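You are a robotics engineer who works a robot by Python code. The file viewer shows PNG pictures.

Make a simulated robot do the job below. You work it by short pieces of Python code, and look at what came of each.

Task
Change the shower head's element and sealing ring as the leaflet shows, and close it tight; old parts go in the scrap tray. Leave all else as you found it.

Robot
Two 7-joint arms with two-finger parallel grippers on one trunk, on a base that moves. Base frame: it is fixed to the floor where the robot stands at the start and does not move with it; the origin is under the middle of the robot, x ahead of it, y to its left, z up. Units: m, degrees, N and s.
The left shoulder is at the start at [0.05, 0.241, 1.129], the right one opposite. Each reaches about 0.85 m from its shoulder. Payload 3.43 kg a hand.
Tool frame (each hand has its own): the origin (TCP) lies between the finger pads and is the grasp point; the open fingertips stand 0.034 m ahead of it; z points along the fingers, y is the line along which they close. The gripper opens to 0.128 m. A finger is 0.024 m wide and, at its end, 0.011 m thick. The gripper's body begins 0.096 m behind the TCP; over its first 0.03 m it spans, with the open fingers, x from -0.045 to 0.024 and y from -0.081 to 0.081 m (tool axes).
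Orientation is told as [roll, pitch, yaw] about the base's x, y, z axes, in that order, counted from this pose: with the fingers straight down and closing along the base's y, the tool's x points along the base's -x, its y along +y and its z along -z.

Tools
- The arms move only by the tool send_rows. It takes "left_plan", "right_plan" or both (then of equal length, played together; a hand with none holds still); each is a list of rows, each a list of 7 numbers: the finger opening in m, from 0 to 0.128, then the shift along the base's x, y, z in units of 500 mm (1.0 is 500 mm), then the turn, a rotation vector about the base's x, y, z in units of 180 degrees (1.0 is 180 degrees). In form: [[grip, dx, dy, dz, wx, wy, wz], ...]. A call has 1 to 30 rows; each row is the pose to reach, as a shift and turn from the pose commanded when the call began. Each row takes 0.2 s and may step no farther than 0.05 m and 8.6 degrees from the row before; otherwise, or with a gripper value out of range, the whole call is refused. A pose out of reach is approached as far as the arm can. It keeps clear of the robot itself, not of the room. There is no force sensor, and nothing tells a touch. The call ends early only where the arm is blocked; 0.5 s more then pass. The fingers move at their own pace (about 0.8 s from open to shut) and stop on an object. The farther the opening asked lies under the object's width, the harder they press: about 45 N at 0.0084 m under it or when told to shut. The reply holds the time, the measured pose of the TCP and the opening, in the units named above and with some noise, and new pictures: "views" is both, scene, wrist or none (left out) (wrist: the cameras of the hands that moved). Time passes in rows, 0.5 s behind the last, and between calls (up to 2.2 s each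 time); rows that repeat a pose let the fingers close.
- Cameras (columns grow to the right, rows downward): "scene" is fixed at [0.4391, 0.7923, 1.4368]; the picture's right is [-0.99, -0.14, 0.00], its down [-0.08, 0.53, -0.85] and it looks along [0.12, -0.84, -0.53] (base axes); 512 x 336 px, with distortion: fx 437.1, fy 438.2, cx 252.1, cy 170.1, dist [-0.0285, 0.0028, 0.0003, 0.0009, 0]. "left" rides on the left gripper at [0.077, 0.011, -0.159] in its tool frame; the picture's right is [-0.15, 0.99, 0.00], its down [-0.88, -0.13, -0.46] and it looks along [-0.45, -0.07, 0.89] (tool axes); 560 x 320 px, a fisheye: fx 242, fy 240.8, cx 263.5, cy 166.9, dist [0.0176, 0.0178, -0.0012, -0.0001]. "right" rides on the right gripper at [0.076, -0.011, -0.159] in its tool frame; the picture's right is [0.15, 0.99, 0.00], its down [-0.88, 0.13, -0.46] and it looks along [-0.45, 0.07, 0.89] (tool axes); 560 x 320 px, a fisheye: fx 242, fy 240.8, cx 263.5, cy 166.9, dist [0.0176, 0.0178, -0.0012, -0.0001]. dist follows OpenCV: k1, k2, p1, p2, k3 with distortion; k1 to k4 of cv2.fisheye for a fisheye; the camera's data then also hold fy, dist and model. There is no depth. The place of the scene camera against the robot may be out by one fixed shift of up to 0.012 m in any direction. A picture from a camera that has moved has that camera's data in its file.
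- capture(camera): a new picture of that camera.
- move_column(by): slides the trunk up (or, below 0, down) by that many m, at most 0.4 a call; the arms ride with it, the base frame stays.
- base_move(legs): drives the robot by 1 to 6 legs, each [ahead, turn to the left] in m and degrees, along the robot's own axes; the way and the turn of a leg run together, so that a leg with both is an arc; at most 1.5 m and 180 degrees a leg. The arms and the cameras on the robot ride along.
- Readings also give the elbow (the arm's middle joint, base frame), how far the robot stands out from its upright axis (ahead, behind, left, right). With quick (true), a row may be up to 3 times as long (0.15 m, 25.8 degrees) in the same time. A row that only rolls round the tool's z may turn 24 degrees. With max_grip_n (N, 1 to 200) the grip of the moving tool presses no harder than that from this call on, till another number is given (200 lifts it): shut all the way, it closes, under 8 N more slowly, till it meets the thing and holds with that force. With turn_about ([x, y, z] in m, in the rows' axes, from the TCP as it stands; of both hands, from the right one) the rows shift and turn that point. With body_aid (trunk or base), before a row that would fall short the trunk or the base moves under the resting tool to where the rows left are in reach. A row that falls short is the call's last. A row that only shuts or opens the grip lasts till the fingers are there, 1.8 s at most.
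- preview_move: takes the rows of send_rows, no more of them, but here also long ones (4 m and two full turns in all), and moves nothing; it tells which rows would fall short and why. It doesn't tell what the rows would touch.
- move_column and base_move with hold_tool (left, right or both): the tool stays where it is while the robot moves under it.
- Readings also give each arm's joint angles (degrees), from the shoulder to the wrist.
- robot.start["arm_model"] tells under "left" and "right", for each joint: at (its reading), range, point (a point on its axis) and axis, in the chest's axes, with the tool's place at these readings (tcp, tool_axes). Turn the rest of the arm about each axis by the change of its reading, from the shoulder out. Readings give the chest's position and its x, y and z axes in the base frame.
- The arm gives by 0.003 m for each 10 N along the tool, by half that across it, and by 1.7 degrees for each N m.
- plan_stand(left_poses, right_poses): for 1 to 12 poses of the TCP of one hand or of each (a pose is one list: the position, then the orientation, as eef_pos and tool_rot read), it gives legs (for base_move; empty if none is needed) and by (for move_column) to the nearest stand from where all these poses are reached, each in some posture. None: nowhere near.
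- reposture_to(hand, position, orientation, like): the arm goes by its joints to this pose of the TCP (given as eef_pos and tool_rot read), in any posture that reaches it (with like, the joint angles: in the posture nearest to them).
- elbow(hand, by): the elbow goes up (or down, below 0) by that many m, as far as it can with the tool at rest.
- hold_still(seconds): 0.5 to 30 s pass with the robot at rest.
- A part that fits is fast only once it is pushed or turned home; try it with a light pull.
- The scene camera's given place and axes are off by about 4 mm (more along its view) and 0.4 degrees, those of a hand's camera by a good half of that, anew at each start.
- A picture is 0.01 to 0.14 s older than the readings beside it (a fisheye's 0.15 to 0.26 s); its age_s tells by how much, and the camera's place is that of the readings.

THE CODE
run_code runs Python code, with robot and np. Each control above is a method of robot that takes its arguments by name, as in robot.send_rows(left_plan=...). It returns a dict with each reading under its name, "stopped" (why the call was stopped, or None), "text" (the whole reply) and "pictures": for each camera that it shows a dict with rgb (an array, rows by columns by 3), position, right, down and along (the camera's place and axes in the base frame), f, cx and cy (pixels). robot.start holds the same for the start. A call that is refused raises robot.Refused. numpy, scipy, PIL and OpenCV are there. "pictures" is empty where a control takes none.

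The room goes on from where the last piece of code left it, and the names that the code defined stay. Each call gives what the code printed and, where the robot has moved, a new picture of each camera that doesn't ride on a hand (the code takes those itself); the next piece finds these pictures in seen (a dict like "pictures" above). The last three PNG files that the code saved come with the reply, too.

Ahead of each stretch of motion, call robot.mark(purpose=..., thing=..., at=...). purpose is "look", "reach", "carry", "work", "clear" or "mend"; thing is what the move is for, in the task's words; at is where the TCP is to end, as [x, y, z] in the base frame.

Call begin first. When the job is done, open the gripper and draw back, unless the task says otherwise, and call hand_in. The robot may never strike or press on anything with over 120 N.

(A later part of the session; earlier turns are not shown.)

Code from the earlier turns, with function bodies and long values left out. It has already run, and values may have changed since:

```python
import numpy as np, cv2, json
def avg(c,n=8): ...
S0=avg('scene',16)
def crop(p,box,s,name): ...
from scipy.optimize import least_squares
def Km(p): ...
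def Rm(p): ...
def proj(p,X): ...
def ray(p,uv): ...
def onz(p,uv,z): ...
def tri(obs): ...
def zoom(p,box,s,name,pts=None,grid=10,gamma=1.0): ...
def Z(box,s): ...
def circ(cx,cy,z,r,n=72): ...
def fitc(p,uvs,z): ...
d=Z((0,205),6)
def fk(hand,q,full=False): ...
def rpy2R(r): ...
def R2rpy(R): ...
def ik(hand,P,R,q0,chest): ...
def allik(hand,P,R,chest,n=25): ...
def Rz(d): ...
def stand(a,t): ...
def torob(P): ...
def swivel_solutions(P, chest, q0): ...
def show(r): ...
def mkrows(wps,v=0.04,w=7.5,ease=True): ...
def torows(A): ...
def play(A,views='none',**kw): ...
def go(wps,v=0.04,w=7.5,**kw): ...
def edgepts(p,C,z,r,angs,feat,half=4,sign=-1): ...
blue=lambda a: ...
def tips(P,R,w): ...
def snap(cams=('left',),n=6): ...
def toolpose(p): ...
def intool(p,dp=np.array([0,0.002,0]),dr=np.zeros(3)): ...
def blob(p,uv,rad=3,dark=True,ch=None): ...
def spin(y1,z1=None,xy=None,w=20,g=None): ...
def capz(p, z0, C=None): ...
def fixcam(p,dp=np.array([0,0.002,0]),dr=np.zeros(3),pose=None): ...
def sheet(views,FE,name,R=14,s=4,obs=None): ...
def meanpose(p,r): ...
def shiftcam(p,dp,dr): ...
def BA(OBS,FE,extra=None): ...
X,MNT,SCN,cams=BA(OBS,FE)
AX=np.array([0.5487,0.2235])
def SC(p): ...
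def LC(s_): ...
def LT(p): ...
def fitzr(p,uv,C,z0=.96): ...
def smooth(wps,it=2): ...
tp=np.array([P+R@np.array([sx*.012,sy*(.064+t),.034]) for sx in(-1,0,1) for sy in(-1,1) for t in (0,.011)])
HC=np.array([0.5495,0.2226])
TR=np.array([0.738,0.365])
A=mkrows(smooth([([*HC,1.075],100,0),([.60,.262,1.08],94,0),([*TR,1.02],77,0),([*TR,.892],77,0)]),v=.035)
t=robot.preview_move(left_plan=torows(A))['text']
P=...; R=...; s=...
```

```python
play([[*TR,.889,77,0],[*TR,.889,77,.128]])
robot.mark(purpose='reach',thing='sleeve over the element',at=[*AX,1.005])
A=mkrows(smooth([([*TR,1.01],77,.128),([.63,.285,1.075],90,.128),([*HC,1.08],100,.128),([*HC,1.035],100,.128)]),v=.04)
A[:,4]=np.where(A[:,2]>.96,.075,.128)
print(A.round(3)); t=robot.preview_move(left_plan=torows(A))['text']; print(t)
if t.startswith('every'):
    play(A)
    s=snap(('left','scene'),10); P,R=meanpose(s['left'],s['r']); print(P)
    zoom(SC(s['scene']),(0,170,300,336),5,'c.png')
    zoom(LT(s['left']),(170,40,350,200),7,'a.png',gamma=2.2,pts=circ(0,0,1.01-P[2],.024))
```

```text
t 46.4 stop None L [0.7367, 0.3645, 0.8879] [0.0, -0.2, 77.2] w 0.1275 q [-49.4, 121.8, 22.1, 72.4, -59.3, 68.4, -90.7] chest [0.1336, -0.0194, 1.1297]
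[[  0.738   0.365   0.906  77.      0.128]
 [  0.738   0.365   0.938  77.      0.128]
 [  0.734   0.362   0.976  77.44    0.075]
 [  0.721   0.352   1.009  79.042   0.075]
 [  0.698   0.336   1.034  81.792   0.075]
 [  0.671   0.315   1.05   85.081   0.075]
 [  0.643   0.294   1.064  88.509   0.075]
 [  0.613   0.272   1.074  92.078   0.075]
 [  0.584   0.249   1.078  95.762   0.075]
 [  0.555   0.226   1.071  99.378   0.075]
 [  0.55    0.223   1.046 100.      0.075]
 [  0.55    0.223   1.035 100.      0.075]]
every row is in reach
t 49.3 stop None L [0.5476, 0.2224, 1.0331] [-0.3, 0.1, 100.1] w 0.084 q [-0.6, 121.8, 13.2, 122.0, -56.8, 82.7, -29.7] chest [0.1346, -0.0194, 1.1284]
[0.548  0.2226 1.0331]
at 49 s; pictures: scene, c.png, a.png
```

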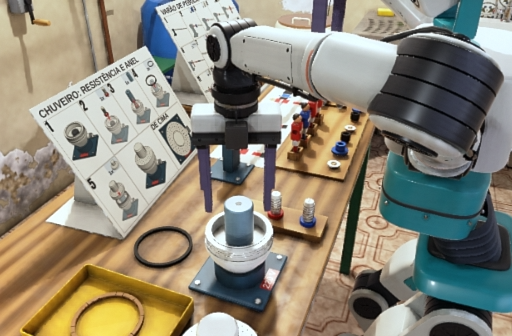

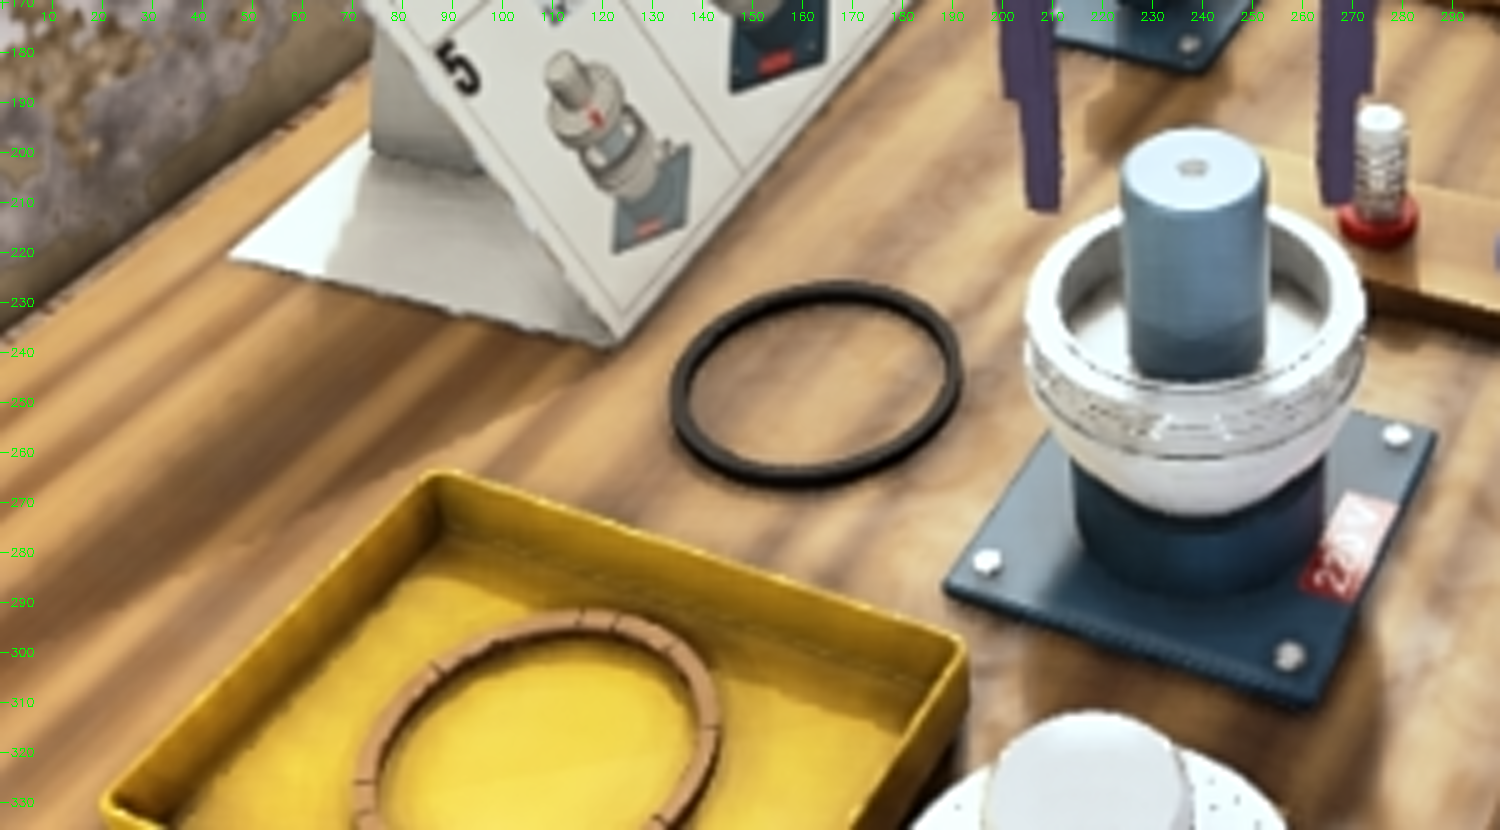

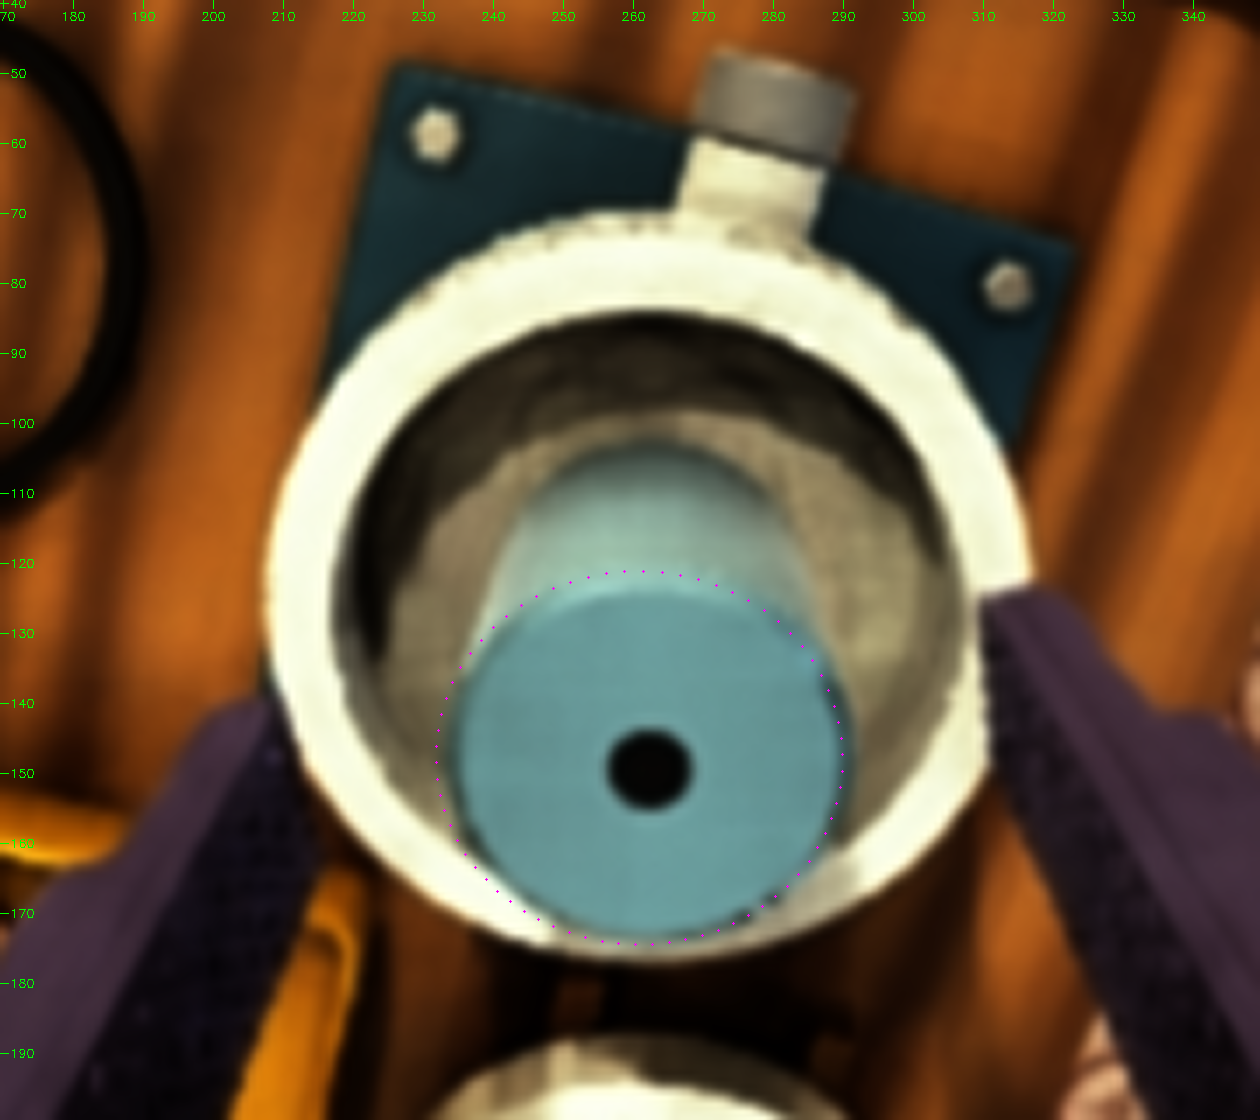

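```python
lt=LT(s['left']); off=onz(lt,blob(s['left'],(262.3,149.5),8),1.01-P[2])[0]; print(off)
HC=HC+(Rz(100)@off)[:2]*0.7; print(HC)
play(np.r_[mkrows([([*HC,1.004],100,.075)],v=.015),[[*HC,1.004,100,0.0]]],max_grip_n=35)
s=snap(('left','scene'),8); P,R=meanpose(s['left'],s['r']); print(P); SLG=s
robot.mark(purpose='work',thing='draw the sleeve off',at=[*AX,1.11])
go([([*HC,1.012],100,0.0)],v=.004)
s=snap(('left','scene'),8); P,R=meanpose(s['left'],s['r']); print(P)
for x in (SLG,s): print(onz(LT(x['left']),blob(x['left'],(262,162),10),.007))
zoom(SC(s['scene']),(180,160,300,280),9,'c.png')
zoom(LT(s['left']),(170,40,350,220),6,'a.png',gamma=1.5)
```

```text
[ 0.0006  0.0012 -0.0231]
[0.5486 0.2229]
t 52.7 stop None L [0.5474, 0.2217, 1.0048] [-0.3, 0.1, 100.1] w 0.0475 q [-2.6, 120.4, 11.0, 124.7, -60.6, 78.9, -28.0] chest [0.1349, -0.0196, 1.1283]
[0.5481 0.2223 1.0048]
t 53.9 stop None L [0.547, 0.2219, 1.0114] [-0.3, 0.1, 100.1] w 0.0475 q [-1.8, 120.6, 11.4, 124.2, -59.7, 80.0, -28.4] chest [0.1347, -0.0196, 1.1284]
[0.5467 0.2229 1.0115]
[[0.0002 0.0004 0.007 ]]
[[0.0002 0.0004 0.007 ]]
at 54 s; pictures: scene, c.png, a.png
```

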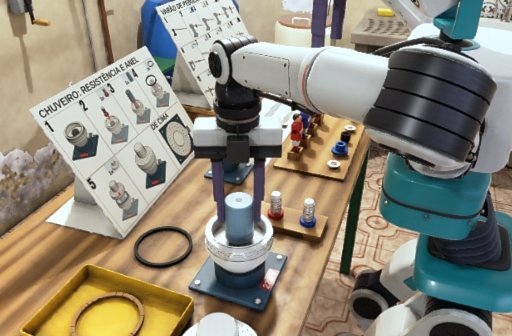

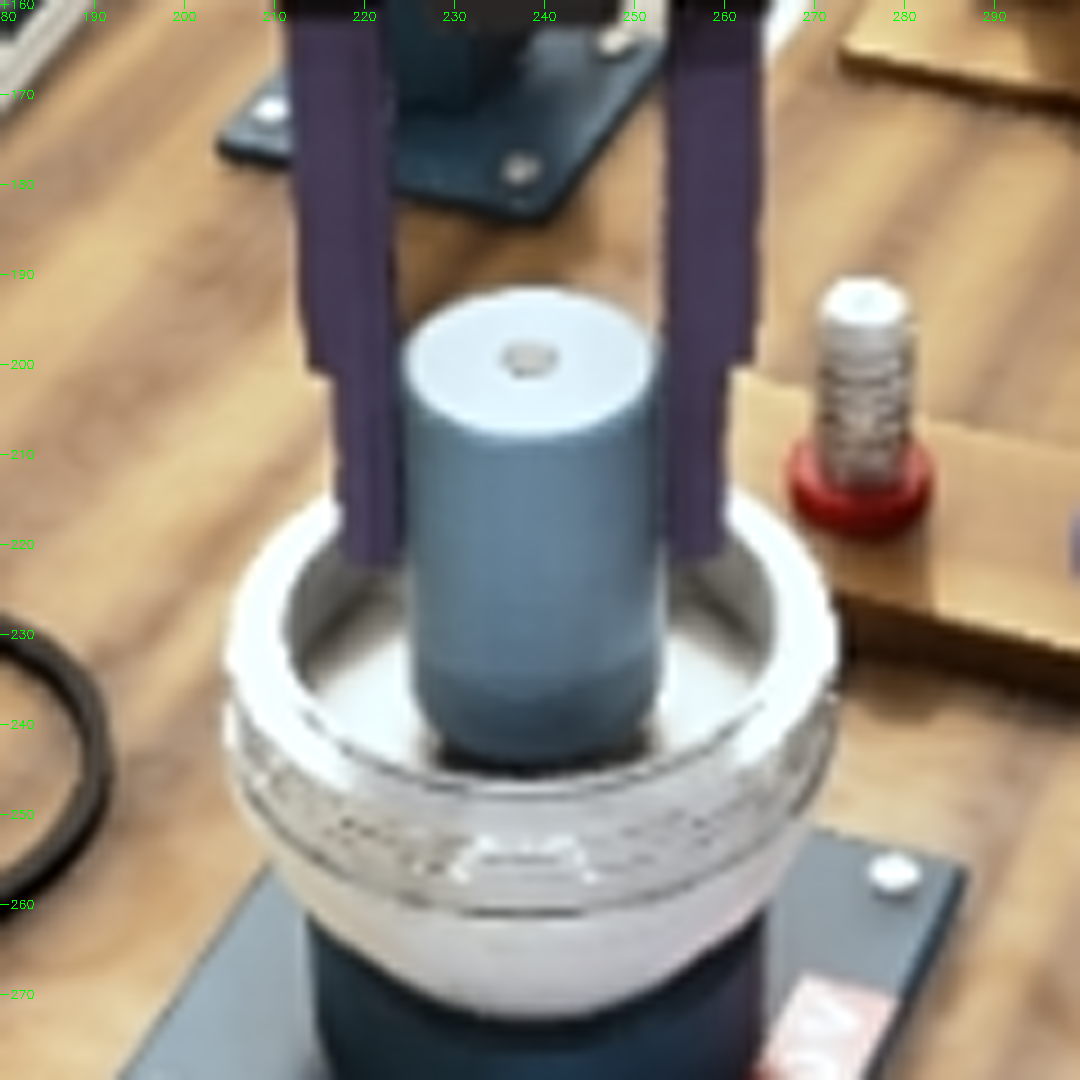

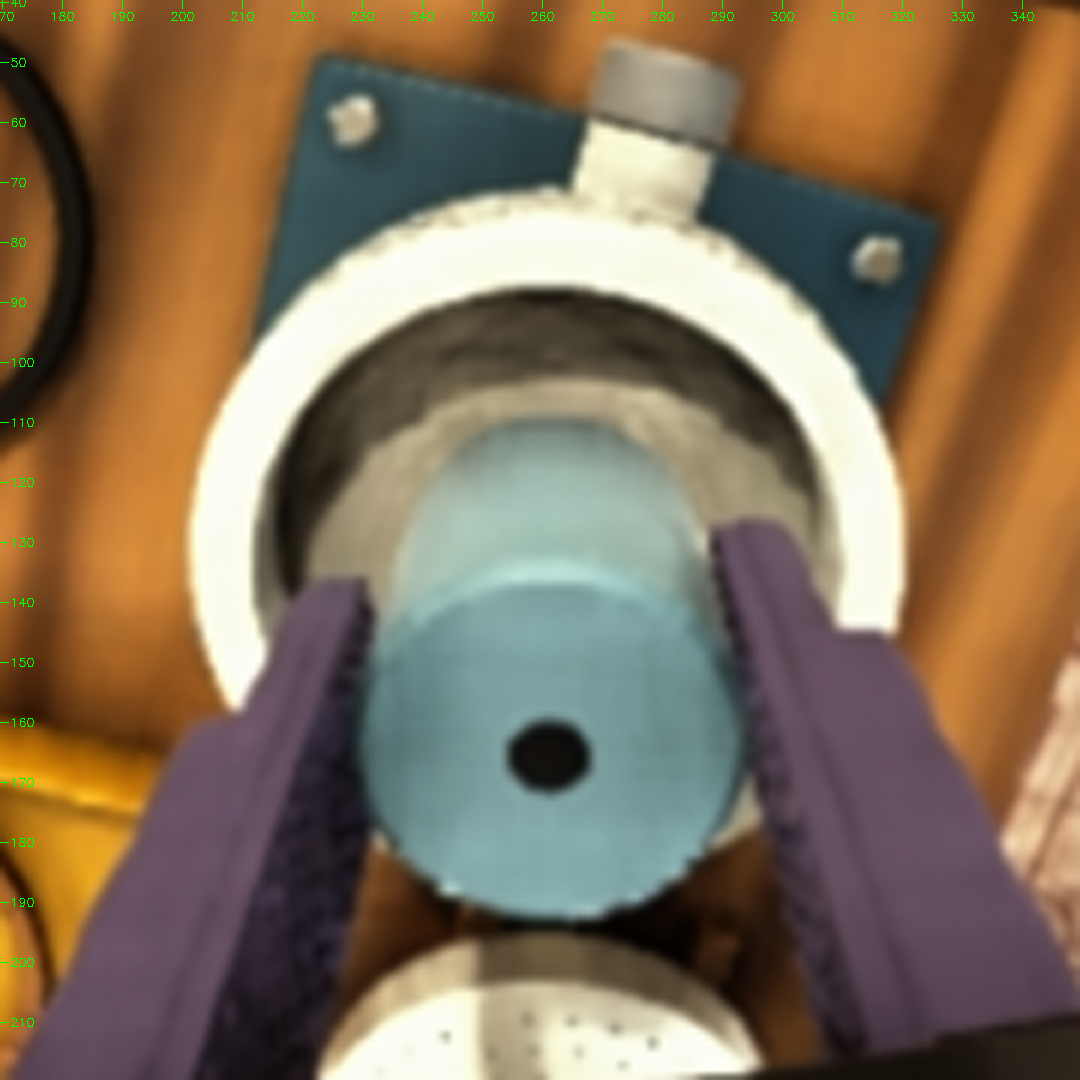

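```python
go([([*HC,1.10],100,0.0)],v=.025)
s=snap(('left','scene','right'),10); P,R=meanpose(s['left'],s['r']); print(P)
zoom(SC(s['scene']),(190,130,290,280),8,'c.png')
zoom(s['right'],(400,100,500,200),9,'b.png')
```

```text
t 55.4 stop None L [0.5472, 0.2219, 1.0998] [-0.3, 0.1, 100.1] w 0.0475 q [2.2, 126.0, 18.6, 114.7, -49.0, 91.1, -33.0] chest [0.1346, -0.0196, 1.1283]
[0.5468 0.2218 1.1004]
at 55 s; pictures: scene, c.png, b.png
```

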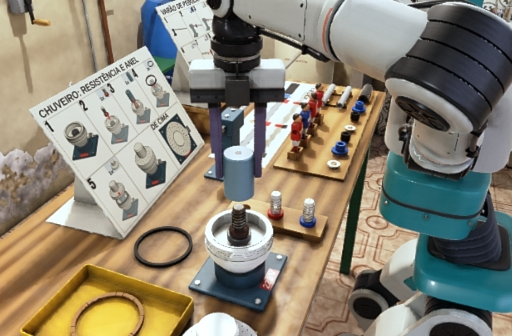

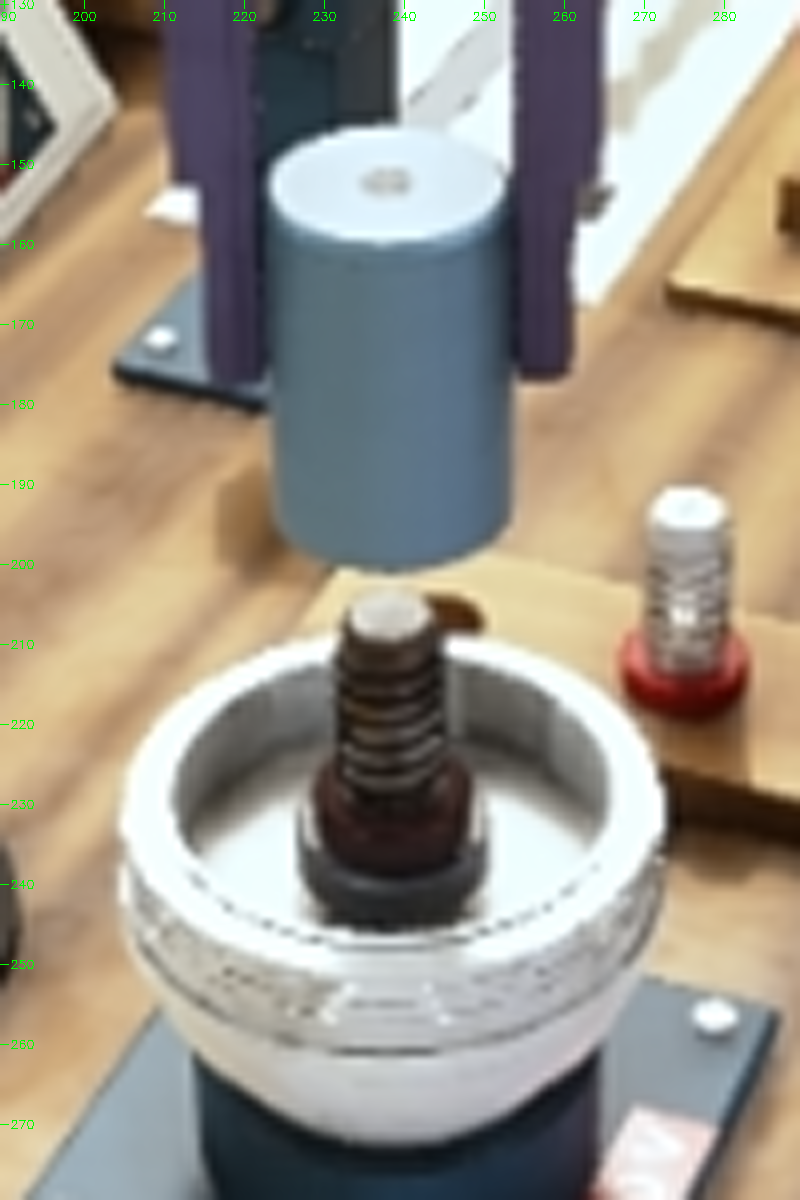

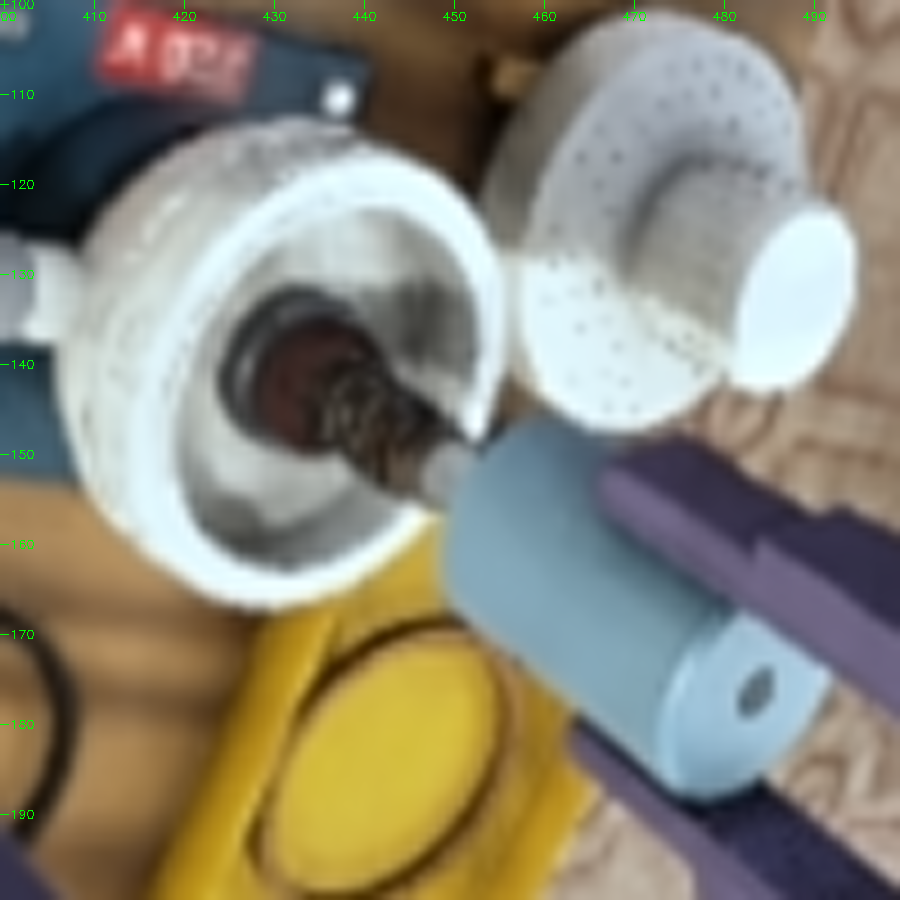

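```python
OLDV=s
sc=SC(s['scene']); e=Z((190,130),8)
def zax(p,uv,C,r=0.0):
    if r==0:
        return least_squares(lambda x:onz(p,uv,x[0])[0,:2]-C,[.95]).x[0]
    d=p['position'][:2]-C; d/=np.linalg.norm(d); return least_squares(lambda x:onz(p,uv,x[0])[0,:2]-(C+r*d),[.95]).x[0]
Cs=np.array([.5472,.2222])
print('sleeve top',zax(sc,e(386,182),Cs),'bottom',zax(sc,e(392,573),Cs,.024))
print('el top',zax(sc,e(390,613),AX),'collar bottom',zax(sc,e(394,877),AX,.017),'collar r',np.linalg.norm(onz(sc,e(314,800),.955)-onz(sc,e(474,800),.955))/2,'socket r',np.linalg.norm(onz(sc,e(298,850),.945)-onz(sc,e(490,850),.945))/2,'body r',np.linalg.norm(onz(sc,e(336,690),.98)-onz(sc,e(446,690),.98))/2)
Cr=X['red'][:2]
print('new: top',zax(sc,e(688,509),Cr),'collar bottom',zax(sc,e(685,720),Cr,.017),'collar r',np.linalg.norm(onz(sc,e(620,668),.875)-onz(sc,e(750,668),.875))/2)
ro=[d(*q) for q in [(803,265),(825,205),(900,150),(1010,126),(1100,150),(1155,230),(1125,310),(1040,362),(950,377),(850,345)]]
print('ring',fitc(SC(S0),ro,0.853))
for xy in [(0.709,0.173),(0.665,0.06),(0.47,-0.04),(0.571,0.044)]:
    A=mkrows(smooth([([*((HC+xy)/2),1.10],100,0),([*xy,1.05],100,0),([*xy,.922],100,0)]))
    print(xy,robot.preview_move(left_plan=torows(A))['text'])
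```

```text
sleeve top 1.1050741982555028 bottom 1.0305646902226082
el top 1.0035452886345442 collar bottom 0.947113486564411 collar r 0.017065556963865823 socket r 0.02052214808864734 body r 0.011598989056677184
new: top 0.9199226264844483 collar bottom 0.8648445259468036 collar r 0.016986393088902957
ring (array([0.7107, 0.1744]), np.float64(0.059183287259176896), np.float64(0.0014031026199512566))
(0.709, 0.173) every row is in reach
(0.665, 0.06) every row is in reach
(0.47, -0.04) left hand would fall short: row 8, 9, 10, 11, 12 (row 8: joint 1, 2 at its end (1 is at the shoulder); short by 0.01 m and 0.0 degrees; the last pose is in reach with the trunk moved by 0.05 m; with body_aid the robot looks for a place from which the rows are in reach)
(0.571, 0.044) every row is in reach
at 55 s; pictures: scene
```

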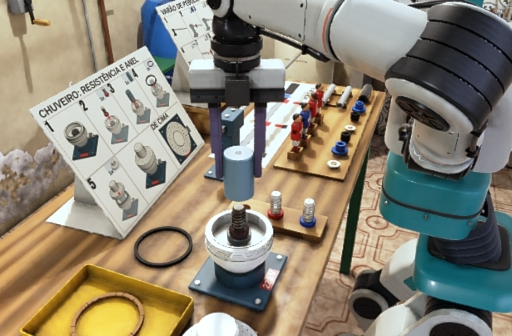

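```python
SP=np.array([0.7105,0.174])
robot.mark(purpose='carry',thing='sleeve, set aside on the bench',at=[*SP,0.92])
A=mkrows(smooth([([.64,.195,1.10],100,0),([*SP,1.05],100,0),([*SP,.928],100,0)]),v=.04)
print(A.round(3))
play(np.r_[A,[[*SP,.922,100,0],[*SP,.9185,100,0]]])
s=snap(('left','scene'),10); P,R=meanpose(s['left'],s['r']); print(P)
zoom(SC(s['scene']),(110,170,220,280),9,'c.png')
zoom(LT(s['left']),(150,40,380,230),6,'a.png')
```

```text
[[  0.564   0.218   1.1   100.      0.   ]
 [  0.593   0.209   1.1   100.      0.   ]
 [  0.627   0.199   1.097 100.      0.   ]
 [  0.659   0.189   1.085 100.      0.   ]
 [  0.687   0.181   1.065 100.      0.   ]
 [  0.704   0.176   1.034 100.      0.   ]
 [  0.71    0.174   0.999 100.      0.   ]
 [  0.71    0.174   0.964 100.      0.   ]
 [  0.71    0.174   0.939 100.      0.   ]
 [  0.71    0.174   0.928 100.      0.   ]]
t 58.2 stop None L [0.7104, 0.1738, 0.919] [-0.2, 0.0, 100.1] w 0.0475 q [-49.4, 136.5, 31.8, 89.4, -58.8, 66.0, -39.3] chest [0.1346, -0.0195, 1.1288]
[0.7104 0.1745 0.919 ]
at 58 s; pictures: scene, c.png, a.png
```

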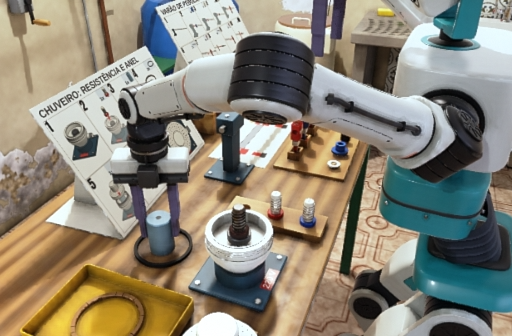

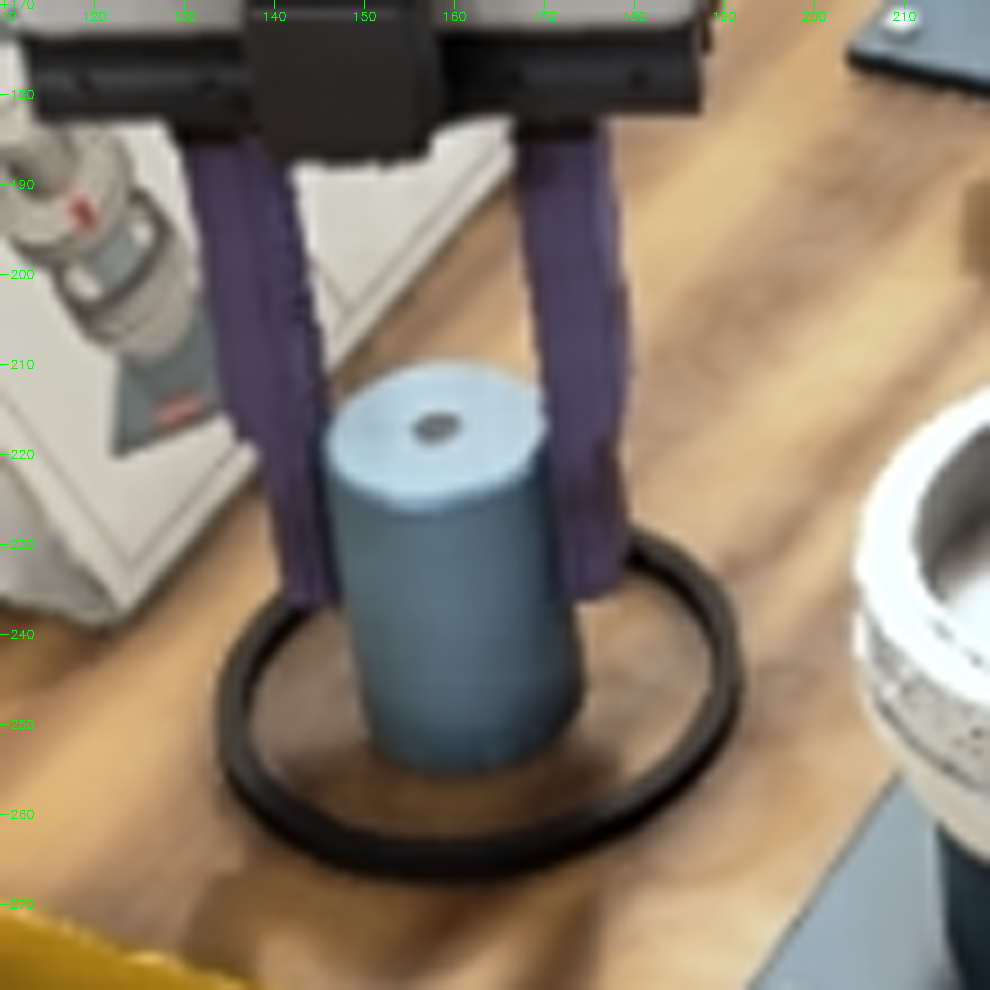

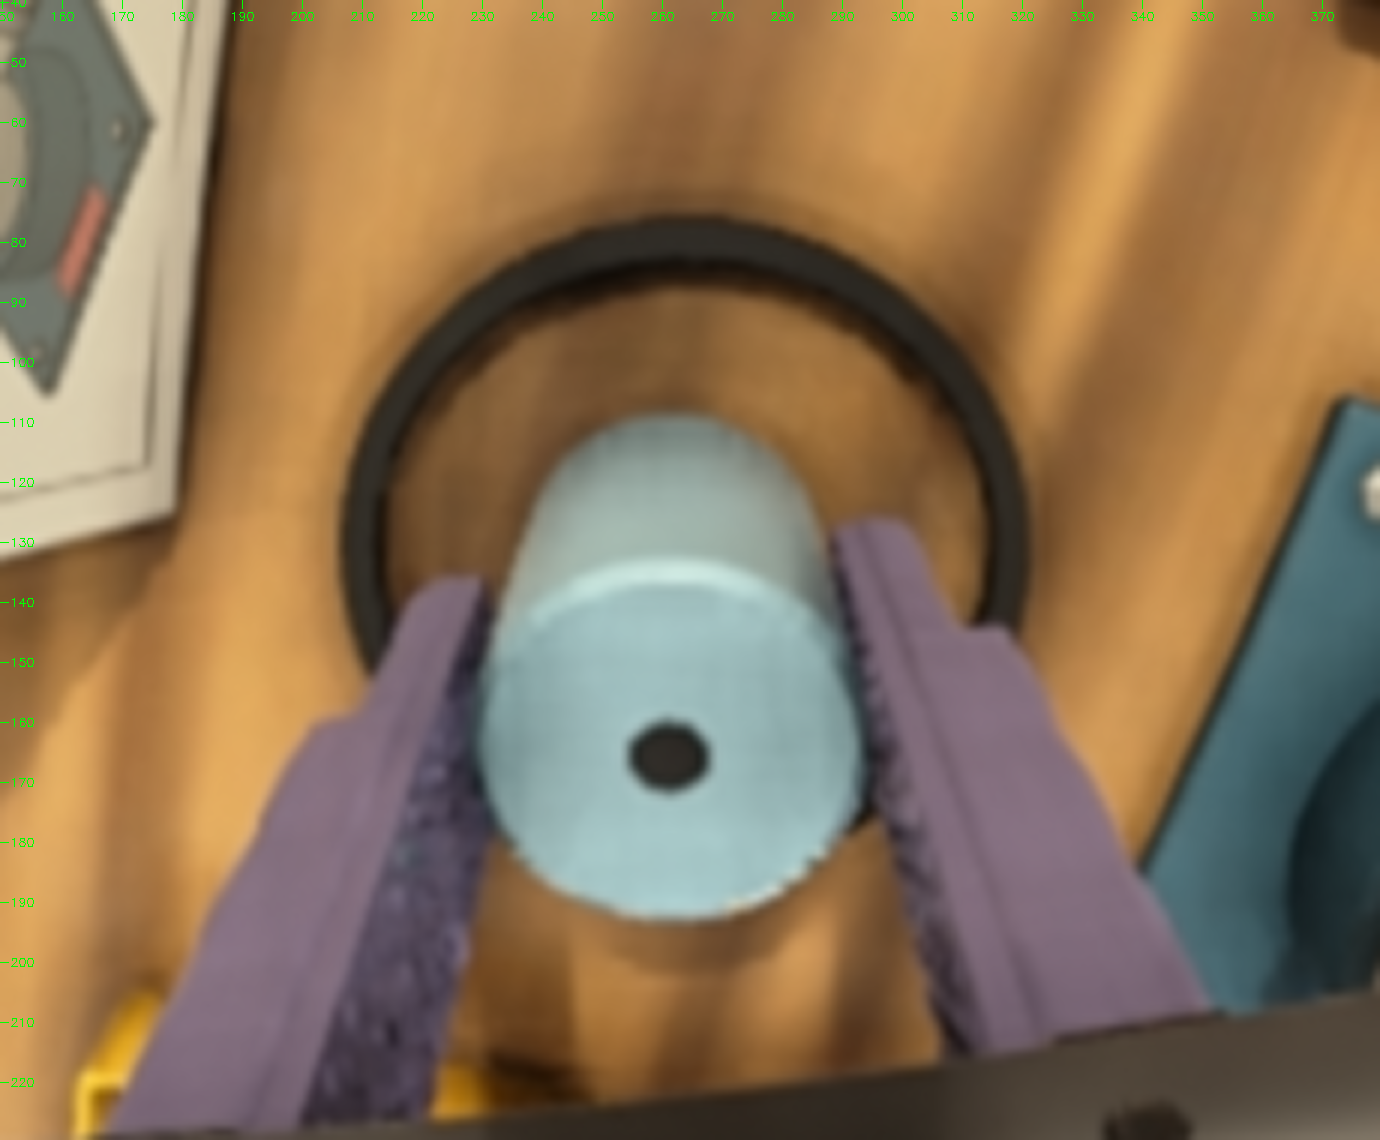

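```python
SLSET=s
zoom(s['left'],(0,0,220,240),5,'b.png',grid=20)
robot.mark(purpose='reach',thing='old element',at=[*AX,1.045])
play([[*SP,.919,100,.08]],max_grip_n=200)
s2=snap(('left',),6); print(onz(LT(s2['left']),blob(s2['left'],(262,163),10),.007))
A=mkrows(smooth([([*SP,1.01],100,.08),([.63,.2,1.075],100,.08),([*HC,1.075],100,.08),([*HC,1.04],100,.08)]),v=.04)
A[:,4]=np.where(A[:,2]>.99,.055,.08)
print(A.round(3))
play(A)
s=snap(('left','scene'),10); P,R=meanpose(s['left'],s['r']); print(P)
zoom(SC(s['scene']),(130,170,300,280),8,'c.png')
zoom(LT(s['left']),(200,70,330,180),9,'a.png',gamma=.7)
```

```text
t 59.0 stop None L [0.7096, 0.1742, 0.9181] [-0.3, 0.0, 100.1] w 0.0797 q [-49.2, 136.4, 31.7, 89.6, -58.8, 66.0, -39.1] chest [0.1346, -0.0195, 1.1288]
[[-0.     -0.0002  0.007 ]]
[[  0.71    0.174   0.935 100.      0.08 ]
 [  0.71    0.174   0.966 100.      0.08 ]
 [  0.704   0.176   1.001 100.      0.055]
 [  0.684   0.183   1.03  100.      0.055]
 [  0.657   0.191   1.052 100.      0.055]
 [  0.627   0.201   1.068 100.      0.055]
 [  0.593   0.21    1.075 100.      0.055]
 [  0.559   0.22    1.071 100.      0.055]
 [  0.549   0.223   1.051 100.      0.055]
 [  0.549   0.223   1.04  100.      0.055]]
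t 61.5 stop None L [0.5473, 0.2214, 1.0381] [-0.3, 0.1, 100.1] w 0.0547 q [-5.5, 114.4, 22.8, 122.1, -60.9, 90.1, -25.3] chest [0.1345, -0.0211, 1.1301]
[0.5474 0.2225 1.0376]
at 61 s; pictures: scene, b.png, c.png, a.png
```

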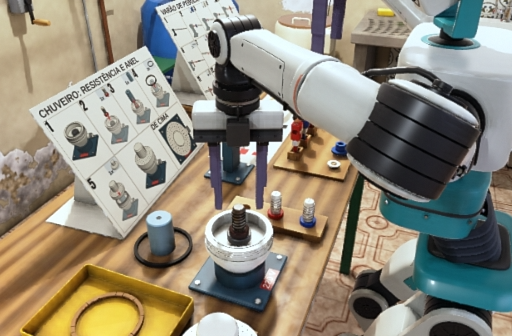

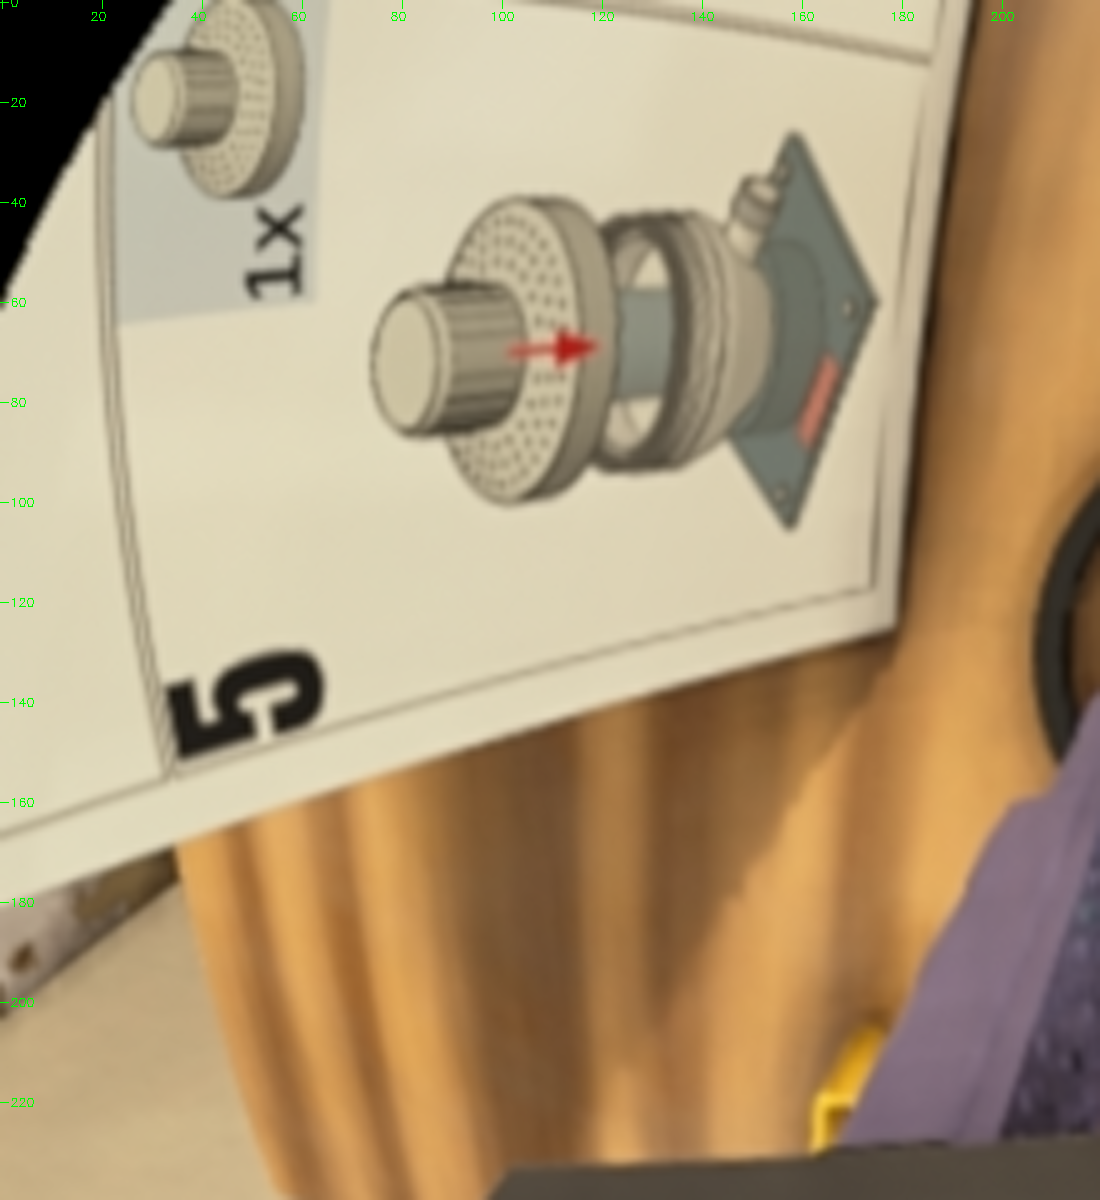

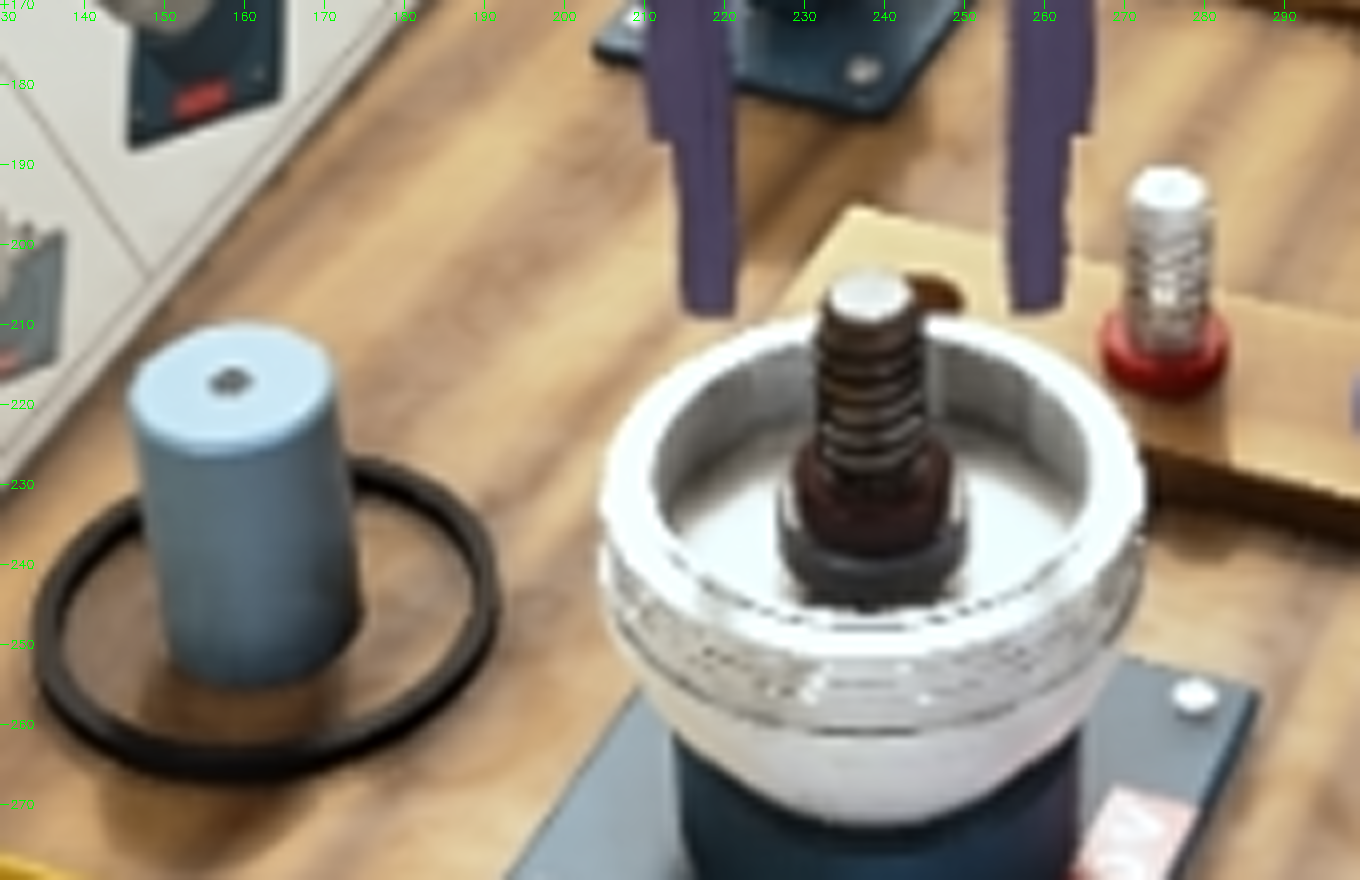

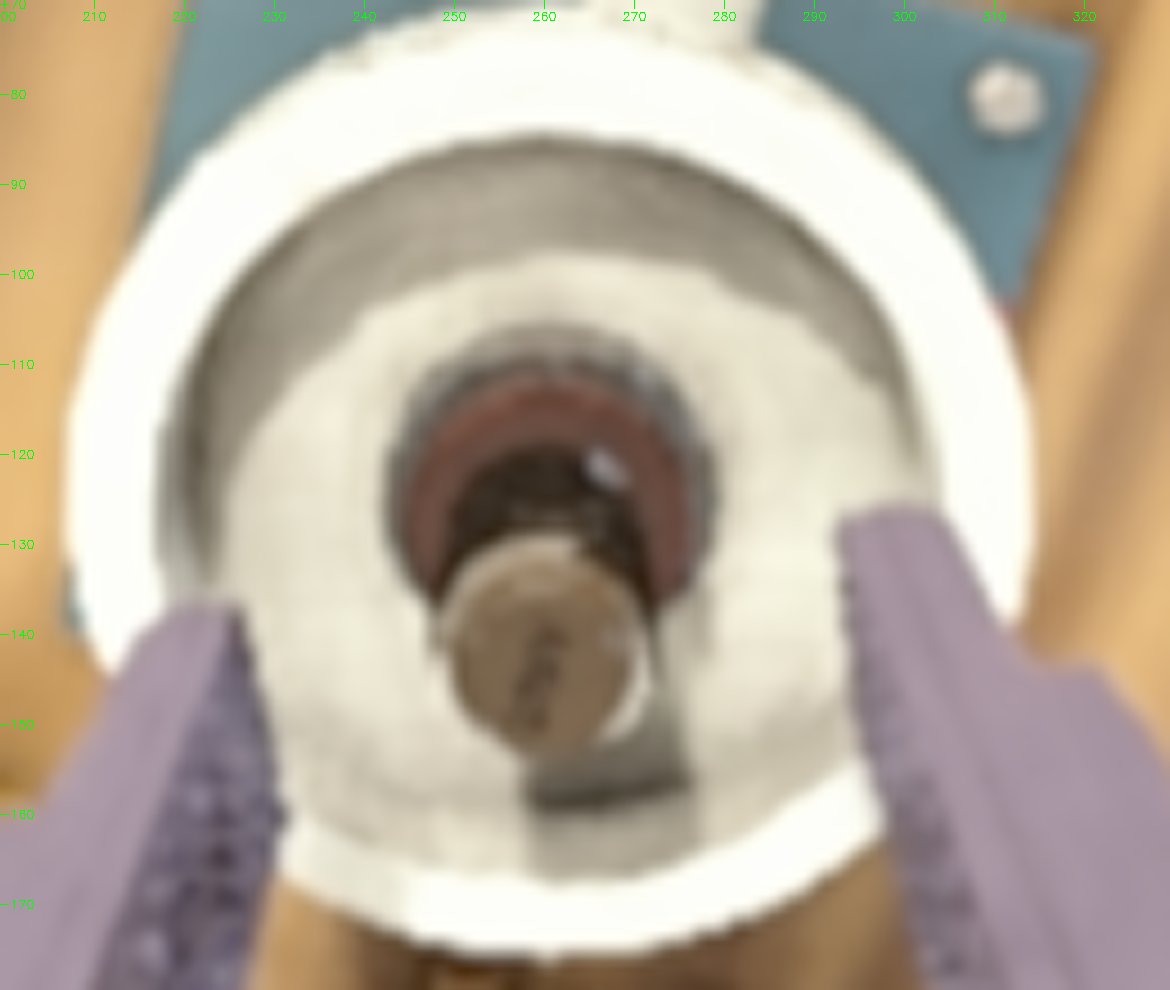

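```python
lt=LT(s['left']); e=Z((200,70),9)
top=[e(*x) for x in [(440,630),(470,570),(540,537),(610,560),(645,635),(615,725),(550,760),(480,730)]]
o,r_,_=fitc(lt,top,1.0035-P[2]); print(o,r_)
sk=[e(*x) for x in [(385,500),(410,400),(690,410),(718,500),(700,570),(400,580)]]; print(fitc(lt,sk,.947-P[2]))
HC=HC+(Rz(100)@np.r_[o,0])[:2]*0.8; print(HC)
robot.mark(purpose='reach',thing='old element',at=[*AX,0.998])
play(np.r_[mkrows([([*HC,.9985],100,.055)],v=.015),[[*HC,.9985,100,0.0]]])
s=snap(('left','scene'),8); P,R=meanpose(s['left'],s['r']); print(P); ELG=s
robot.mark(purpose='work',thing='pull the old element out',at=[*AX,1.07])
go([([*HC,1.0085],100,0.0)],v=.004)
s=snap(('left','scene'),8); P,R=meanpose(s['left'],s['r']); print(P)
zoom(SC(s['scene']),(200,180,290,270),11,'c.png',gamma=.7)
zoom(LT(ELG['left']),(200,80,330,200),8,'b.png',gamma=.7)
zoom(LT(s['left']),(200,80,330,200),8,'a.png',gamma=.7)
```

```text
[-0.0023 -0.0005] 0.010724435717406541
(array([ 0.0002, -0.001 ]), np.float64(0.02038999987503356), np.float64(0.000354890820988117))
[0.5493 0.2211]
t 64.0 stop None L [0.5481, 0.2221, 0.9981] [-0.4, 0.1, 100.1] w 0.0193 q [-8.4, 112.2, 19.5, 125.4, -66.5, 85.3, -23.7] chest [0.1346, -0.0211, 1.1301]
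[0.5483 0.2218 0.998 ]
t 65.3 stop None L [0.5483, 0.2213, 1.0085] [-0.3, 0.1, 100.1] w 0.0193 q [-7.6, 112.9, 20.4, 124.5, -64.7, 86.5, -24.1] chest [0.1345, -0.0211, 1.1301]
[0.5481 0.2212 1.0093]
at 65 s; pictures: scene, c.png, b.png, a.png
```

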